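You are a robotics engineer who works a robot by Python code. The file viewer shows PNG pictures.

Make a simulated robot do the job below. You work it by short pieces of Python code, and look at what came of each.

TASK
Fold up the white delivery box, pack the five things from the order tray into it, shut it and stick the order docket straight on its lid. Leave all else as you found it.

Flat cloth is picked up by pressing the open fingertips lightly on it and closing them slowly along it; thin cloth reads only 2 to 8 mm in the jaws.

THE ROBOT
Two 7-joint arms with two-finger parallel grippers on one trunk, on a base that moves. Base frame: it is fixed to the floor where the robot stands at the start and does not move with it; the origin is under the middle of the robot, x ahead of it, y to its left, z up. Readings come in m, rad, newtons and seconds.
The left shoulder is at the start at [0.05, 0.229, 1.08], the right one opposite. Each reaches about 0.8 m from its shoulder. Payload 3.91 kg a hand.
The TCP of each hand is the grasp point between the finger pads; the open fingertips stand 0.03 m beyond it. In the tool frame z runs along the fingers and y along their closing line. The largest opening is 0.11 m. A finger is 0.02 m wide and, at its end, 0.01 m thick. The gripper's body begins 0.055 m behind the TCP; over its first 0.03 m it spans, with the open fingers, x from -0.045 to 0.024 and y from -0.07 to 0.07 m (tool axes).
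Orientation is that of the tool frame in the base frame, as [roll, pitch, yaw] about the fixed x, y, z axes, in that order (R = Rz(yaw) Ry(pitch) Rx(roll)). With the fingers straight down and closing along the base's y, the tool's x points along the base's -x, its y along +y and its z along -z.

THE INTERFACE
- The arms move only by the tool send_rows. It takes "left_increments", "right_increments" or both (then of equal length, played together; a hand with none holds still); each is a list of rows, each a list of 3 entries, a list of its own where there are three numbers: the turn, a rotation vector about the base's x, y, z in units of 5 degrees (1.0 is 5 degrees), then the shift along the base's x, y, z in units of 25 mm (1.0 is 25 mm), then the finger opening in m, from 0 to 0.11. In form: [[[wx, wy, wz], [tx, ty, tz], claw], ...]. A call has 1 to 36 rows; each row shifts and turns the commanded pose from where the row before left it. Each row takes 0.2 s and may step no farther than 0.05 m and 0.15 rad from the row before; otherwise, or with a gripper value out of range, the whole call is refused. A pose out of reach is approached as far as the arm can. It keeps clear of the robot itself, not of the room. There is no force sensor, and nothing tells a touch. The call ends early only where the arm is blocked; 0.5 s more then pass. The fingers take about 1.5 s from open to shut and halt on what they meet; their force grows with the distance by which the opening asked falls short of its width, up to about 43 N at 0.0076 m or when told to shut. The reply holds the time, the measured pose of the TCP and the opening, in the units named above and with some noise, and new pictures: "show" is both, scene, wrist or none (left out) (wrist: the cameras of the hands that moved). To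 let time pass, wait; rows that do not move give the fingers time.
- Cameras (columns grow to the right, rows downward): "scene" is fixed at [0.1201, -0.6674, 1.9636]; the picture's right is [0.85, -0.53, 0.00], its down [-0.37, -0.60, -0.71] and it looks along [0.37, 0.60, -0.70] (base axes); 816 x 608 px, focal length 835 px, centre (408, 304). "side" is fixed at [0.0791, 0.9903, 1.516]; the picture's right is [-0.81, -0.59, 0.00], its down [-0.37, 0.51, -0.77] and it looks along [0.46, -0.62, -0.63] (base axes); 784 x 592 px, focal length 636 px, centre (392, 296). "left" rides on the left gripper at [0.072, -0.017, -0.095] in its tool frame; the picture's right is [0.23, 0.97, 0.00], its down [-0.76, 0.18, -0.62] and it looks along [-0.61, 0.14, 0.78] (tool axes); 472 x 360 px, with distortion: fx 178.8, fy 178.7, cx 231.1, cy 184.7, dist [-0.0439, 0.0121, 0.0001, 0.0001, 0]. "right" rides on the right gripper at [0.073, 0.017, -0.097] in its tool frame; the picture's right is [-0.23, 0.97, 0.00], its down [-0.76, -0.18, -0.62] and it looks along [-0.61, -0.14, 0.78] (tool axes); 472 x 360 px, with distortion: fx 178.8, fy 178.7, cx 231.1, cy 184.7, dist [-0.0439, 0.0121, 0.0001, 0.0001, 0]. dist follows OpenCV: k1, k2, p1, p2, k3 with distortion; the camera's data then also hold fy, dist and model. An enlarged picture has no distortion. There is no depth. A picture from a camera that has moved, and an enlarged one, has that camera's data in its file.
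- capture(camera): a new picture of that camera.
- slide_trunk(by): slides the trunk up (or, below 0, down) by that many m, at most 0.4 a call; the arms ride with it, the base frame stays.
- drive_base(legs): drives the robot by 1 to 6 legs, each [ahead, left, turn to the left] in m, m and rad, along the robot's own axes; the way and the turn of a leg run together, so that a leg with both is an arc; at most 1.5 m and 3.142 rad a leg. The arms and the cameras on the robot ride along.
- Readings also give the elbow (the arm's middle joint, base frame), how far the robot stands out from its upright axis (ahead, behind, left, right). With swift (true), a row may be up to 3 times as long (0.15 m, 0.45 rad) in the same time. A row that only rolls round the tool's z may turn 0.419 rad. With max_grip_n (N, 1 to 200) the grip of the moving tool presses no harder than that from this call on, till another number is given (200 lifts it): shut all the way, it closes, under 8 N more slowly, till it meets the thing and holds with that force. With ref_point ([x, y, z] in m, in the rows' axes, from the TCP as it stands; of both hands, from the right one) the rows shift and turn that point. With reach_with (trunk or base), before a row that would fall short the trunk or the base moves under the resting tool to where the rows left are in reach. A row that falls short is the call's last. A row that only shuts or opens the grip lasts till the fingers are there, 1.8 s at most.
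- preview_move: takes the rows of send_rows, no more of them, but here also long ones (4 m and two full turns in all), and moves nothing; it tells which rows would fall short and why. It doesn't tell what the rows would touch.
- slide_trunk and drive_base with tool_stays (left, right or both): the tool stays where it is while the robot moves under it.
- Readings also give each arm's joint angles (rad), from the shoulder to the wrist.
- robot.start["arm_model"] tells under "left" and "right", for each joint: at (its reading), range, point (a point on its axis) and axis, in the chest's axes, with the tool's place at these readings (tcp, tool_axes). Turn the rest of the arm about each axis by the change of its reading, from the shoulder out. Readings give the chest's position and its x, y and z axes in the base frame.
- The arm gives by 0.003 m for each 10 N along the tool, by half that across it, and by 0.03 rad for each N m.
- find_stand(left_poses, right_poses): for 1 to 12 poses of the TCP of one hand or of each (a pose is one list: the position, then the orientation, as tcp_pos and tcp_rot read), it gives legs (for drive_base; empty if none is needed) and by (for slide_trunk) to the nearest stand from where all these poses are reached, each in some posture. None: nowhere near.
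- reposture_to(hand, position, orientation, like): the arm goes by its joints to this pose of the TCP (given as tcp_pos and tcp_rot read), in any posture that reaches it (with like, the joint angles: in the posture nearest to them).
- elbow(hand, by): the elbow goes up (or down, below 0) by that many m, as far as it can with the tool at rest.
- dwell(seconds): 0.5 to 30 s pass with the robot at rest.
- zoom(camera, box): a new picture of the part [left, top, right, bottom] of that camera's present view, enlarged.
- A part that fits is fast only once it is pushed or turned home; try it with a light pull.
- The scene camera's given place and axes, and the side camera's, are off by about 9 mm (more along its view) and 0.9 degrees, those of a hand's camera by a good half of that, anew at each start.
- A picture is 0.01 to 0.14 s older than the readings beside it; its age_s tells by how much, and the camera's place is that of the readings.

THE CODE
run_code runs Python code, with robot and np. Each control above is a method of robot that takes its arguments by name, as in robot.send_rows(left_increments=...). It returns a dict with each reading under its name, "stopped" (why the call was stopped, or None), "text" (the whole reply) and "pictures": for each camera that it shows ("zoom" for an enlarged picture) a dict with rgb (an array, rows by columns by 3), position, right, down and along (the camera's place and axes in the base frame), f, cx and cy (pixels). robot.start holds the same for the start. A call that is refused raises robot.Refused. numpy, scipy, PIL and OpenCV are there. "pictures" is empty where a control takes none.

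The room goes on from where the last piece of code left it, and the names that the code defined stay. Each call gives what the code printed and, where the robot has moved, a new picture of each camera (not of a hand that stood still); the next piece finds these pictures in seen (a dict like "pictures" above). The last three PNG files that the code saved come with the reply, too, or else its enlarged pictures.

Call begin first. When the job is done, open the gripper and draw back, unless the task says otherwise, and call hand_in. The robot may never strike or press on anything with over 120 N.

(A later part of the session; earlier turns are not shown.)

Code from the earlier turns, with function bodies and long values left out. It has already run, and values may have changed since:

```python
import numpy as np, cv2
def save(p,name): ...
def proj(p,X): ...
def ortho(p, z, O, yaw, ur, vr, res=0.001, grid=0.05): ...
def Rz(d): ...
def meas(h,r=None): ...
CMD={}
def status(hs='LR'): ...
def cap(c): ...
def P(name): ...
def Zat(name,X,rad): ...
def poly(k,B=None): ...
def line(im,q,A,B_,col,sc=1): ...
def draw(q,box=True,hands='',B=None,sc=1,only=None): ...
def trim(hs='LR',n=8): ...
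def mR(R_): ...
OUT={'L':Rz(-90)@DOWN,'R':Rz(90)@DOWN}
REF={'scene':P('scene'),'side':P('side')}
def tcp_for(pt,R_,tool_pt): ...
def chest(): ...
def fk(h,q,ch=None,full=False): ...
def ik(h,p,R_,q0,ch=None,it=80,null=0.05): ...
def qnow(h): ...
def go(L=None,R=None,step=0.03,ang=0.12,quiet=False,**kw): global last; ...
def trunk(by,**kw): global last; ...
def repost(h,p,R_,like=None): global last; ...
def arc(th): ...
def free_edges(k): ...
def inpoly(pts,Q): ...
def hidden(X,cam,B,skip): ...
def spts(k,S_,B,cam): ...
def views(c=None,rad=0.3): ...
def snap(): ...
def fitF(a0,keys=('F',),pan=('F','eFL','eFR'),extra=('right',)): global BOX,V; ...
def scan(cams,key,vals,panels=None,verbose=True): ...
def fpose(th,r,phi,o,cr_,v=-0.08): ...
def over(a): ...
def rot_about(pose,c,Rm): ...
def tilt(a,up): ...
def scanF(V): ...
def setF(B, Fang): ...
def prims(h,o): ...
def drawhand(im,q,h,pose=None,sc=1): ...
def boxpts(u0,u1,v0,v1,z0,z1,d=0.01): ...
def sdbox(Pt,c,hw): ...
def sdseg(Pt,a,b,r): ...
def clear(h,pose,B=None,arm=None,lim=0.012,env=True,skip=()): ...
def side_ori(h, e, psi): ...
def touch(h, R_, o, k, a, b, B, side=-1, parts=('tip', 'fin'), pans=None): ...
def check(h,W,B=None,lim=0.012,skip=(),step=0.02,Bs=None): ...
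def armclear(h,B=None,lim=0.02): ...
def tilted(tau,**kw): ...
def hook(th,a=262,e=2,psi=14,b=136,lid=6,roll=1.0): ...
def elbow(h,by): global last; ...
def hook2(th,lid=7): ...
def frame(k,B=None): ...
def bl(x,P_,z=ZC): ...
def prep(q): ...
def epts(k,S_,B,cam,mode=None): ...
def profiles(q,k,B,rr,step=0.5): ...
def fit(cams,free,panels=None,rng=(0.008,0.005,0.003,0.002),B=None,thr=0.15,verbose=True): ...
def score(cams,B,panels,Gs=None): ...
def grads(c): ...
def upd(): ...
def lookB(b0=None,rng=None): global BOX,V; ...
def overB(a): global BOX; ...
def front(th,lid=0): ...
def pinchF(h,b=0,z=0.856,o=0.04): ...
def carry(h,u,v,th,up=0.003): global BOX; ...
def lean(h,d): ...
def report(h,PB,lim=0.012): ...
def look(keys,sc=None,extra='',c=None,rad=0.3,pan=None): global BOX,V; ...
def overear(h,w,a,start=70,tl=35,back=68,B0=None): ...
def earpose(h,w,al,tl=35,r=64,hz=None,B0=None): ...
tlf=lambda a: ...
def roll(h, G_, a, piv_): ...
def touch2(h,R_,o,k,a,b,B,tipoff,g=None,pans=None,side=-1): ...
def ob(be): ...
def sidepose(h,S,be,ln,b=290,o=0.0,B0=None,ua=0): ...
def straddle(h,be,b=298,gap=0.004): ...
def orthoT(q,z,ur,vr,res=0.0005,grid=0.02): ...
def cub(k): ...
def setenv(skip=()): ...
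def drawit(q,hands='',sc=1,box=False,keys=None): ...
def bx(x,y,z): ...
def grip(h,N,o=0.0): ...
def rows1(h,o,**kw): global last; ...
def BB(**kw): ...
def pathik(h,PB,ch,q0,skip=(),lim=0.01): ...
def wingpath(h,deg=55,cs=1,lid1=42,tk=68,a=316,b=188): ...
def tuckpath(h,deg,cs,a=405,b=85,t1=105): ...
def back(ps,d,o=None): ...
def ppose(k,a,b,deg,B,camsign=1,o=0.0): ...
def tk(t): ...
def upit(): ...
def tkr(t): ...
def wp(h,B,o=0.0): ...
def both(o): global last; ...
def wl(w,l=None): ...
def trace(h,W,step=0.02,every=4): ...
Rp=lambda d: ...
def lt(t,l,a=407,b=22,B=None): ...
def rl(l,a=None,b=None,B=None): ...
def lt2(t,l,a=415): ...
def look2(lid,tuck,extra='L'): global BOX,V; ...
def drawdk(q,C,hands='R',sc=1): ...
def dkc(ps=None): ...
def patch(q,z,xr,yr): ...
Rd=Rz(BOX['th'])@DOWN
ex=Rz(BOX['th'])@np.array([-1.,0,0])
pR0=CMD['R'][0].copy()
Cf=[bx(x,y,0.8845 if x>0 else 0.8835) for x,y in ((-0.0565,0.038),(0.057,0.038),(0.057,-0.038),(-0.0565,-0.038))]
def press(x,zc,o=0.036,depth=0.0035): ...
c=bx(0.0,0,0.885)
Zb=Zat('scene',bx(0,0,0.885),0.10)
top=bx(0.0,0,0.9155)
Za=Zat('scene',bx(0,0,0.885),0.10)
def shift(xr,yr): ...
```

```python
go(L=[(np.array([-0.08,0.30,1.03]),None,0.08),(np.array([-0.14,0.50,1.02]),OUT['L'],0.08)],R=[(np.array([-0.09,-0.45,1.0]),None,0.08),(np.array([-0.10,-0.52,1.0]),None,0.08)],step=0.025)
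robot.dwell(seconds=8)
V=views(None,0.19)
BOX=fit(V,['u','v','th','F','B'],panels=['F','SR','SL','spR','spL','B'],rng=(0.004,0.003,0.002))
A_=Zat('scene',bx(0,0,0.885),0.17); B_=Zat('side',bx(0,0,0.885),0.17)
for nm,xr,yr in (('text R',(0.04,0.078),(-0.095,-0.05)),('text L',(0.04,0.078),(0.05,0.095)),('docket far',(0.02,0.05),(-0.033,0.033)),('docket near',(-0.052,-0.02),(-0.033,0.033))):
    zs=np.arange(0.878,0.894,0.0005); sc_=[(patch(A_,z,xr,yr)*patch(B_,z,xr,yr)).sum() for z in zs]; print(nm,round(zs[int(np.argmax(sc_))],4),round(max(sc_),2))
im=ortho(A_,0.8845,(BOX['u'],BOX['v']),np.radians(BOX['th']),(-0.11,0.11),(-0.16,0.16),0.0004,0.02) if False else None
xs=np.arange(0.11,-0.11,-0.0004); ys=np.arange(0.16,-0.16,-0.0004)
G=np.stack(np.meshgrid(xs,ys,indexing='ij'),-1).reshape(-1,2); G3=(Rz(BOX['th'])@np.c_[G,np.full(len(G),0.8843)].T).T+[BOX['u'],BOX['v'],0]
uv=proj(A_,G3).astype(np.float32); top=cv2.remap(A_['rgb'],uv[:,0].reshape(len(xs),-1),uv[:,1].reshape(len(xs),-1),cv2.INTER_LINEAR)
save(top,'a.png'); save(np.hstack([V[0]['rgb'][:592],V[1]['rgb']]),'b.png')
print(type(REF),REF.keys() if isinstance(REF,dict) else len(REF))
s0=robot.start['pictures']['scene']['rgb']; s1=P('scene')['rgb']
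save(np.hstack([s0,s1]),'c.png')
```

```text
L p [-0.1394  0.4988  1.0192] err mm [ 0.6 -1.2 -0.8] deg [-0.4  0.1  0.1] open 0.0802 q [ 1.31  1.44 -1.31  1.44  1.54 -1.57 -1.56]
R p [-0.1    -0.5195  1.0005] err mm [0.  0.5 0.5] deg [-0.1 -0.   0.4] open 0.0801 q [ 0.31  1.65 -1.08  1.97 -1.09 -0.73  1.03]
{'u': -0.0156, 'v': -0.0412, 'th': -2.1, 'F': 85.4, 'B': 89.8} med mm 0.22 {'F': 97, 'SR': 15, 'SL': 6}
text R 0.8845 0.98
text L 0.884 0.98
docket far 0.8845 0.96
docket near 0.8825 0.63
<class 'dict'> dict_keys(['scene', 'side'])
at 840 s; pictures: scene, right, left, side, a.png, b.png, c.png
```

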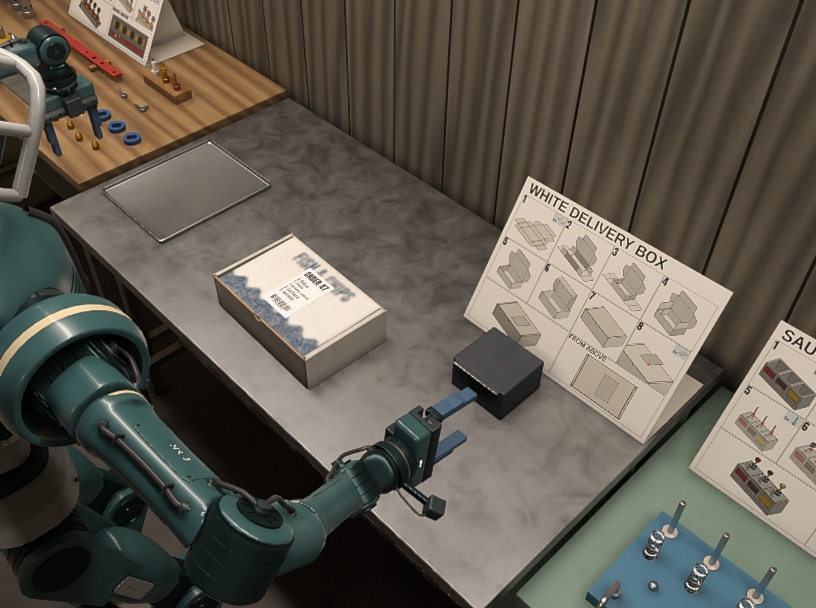

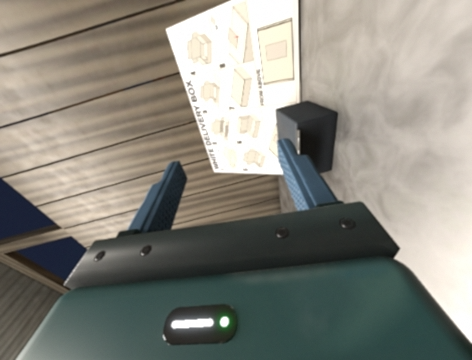

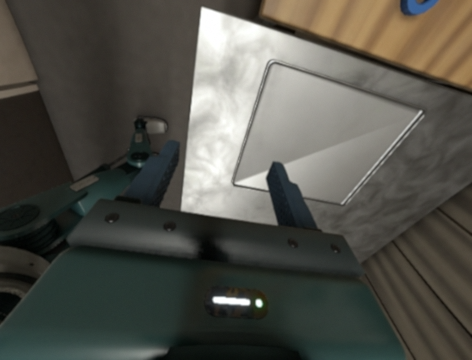

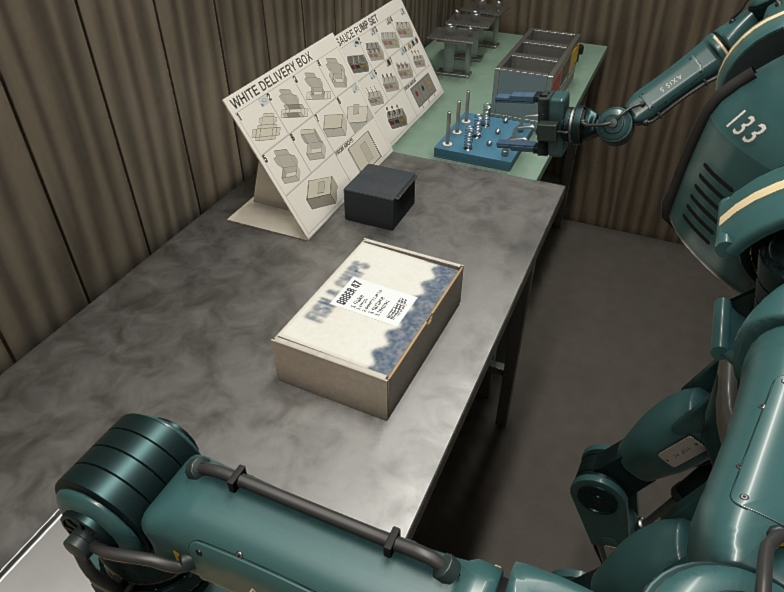

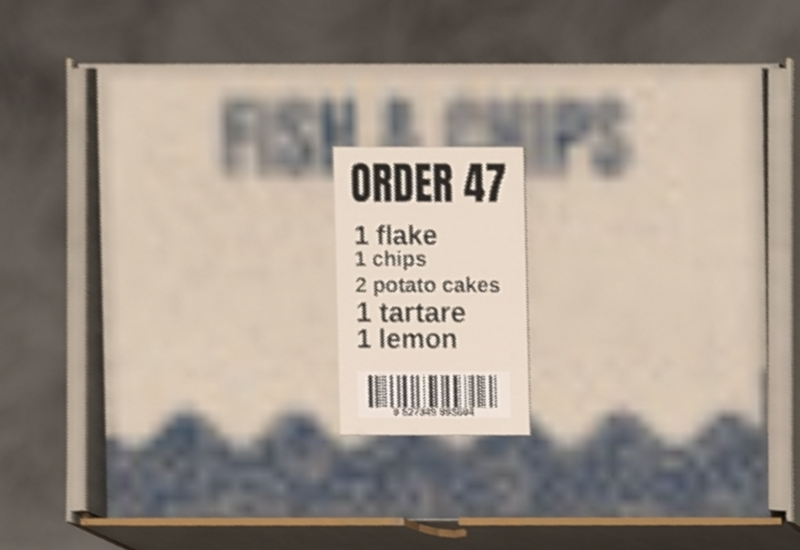

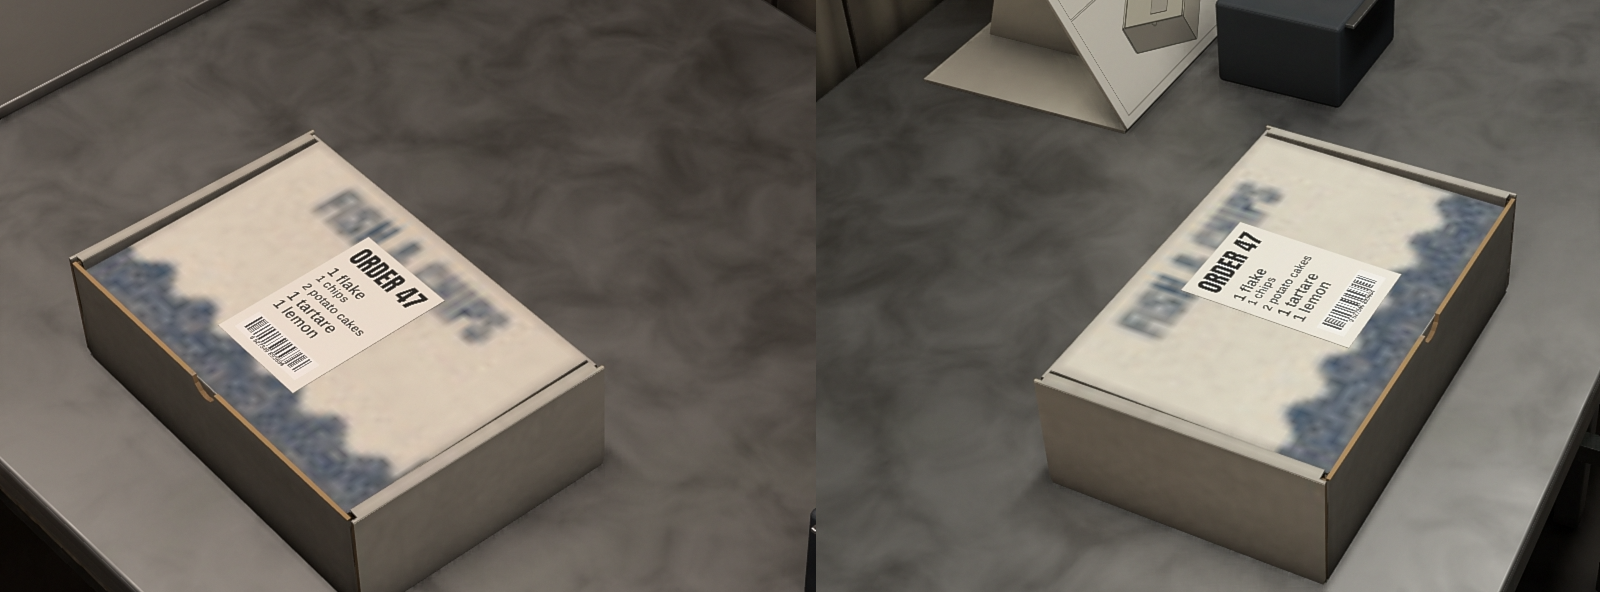

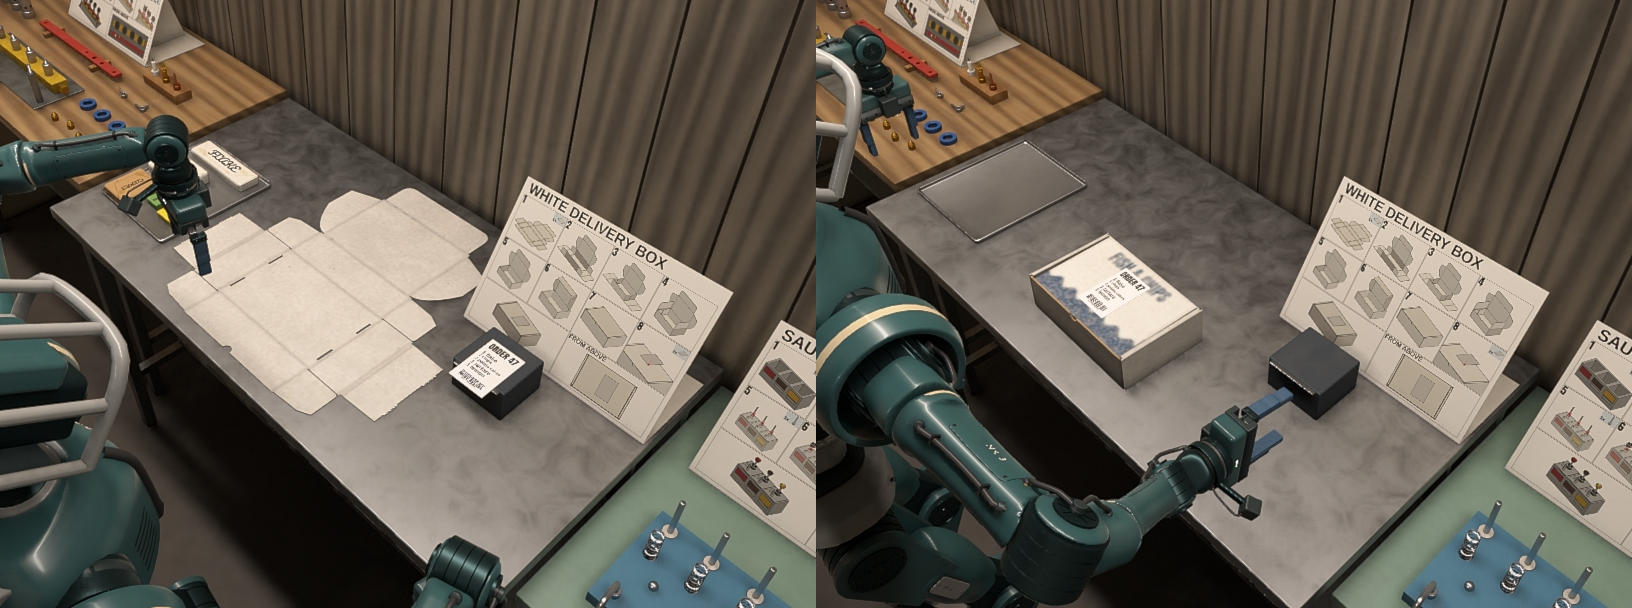

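Request:
hand_in()

```text
Handed in.
```

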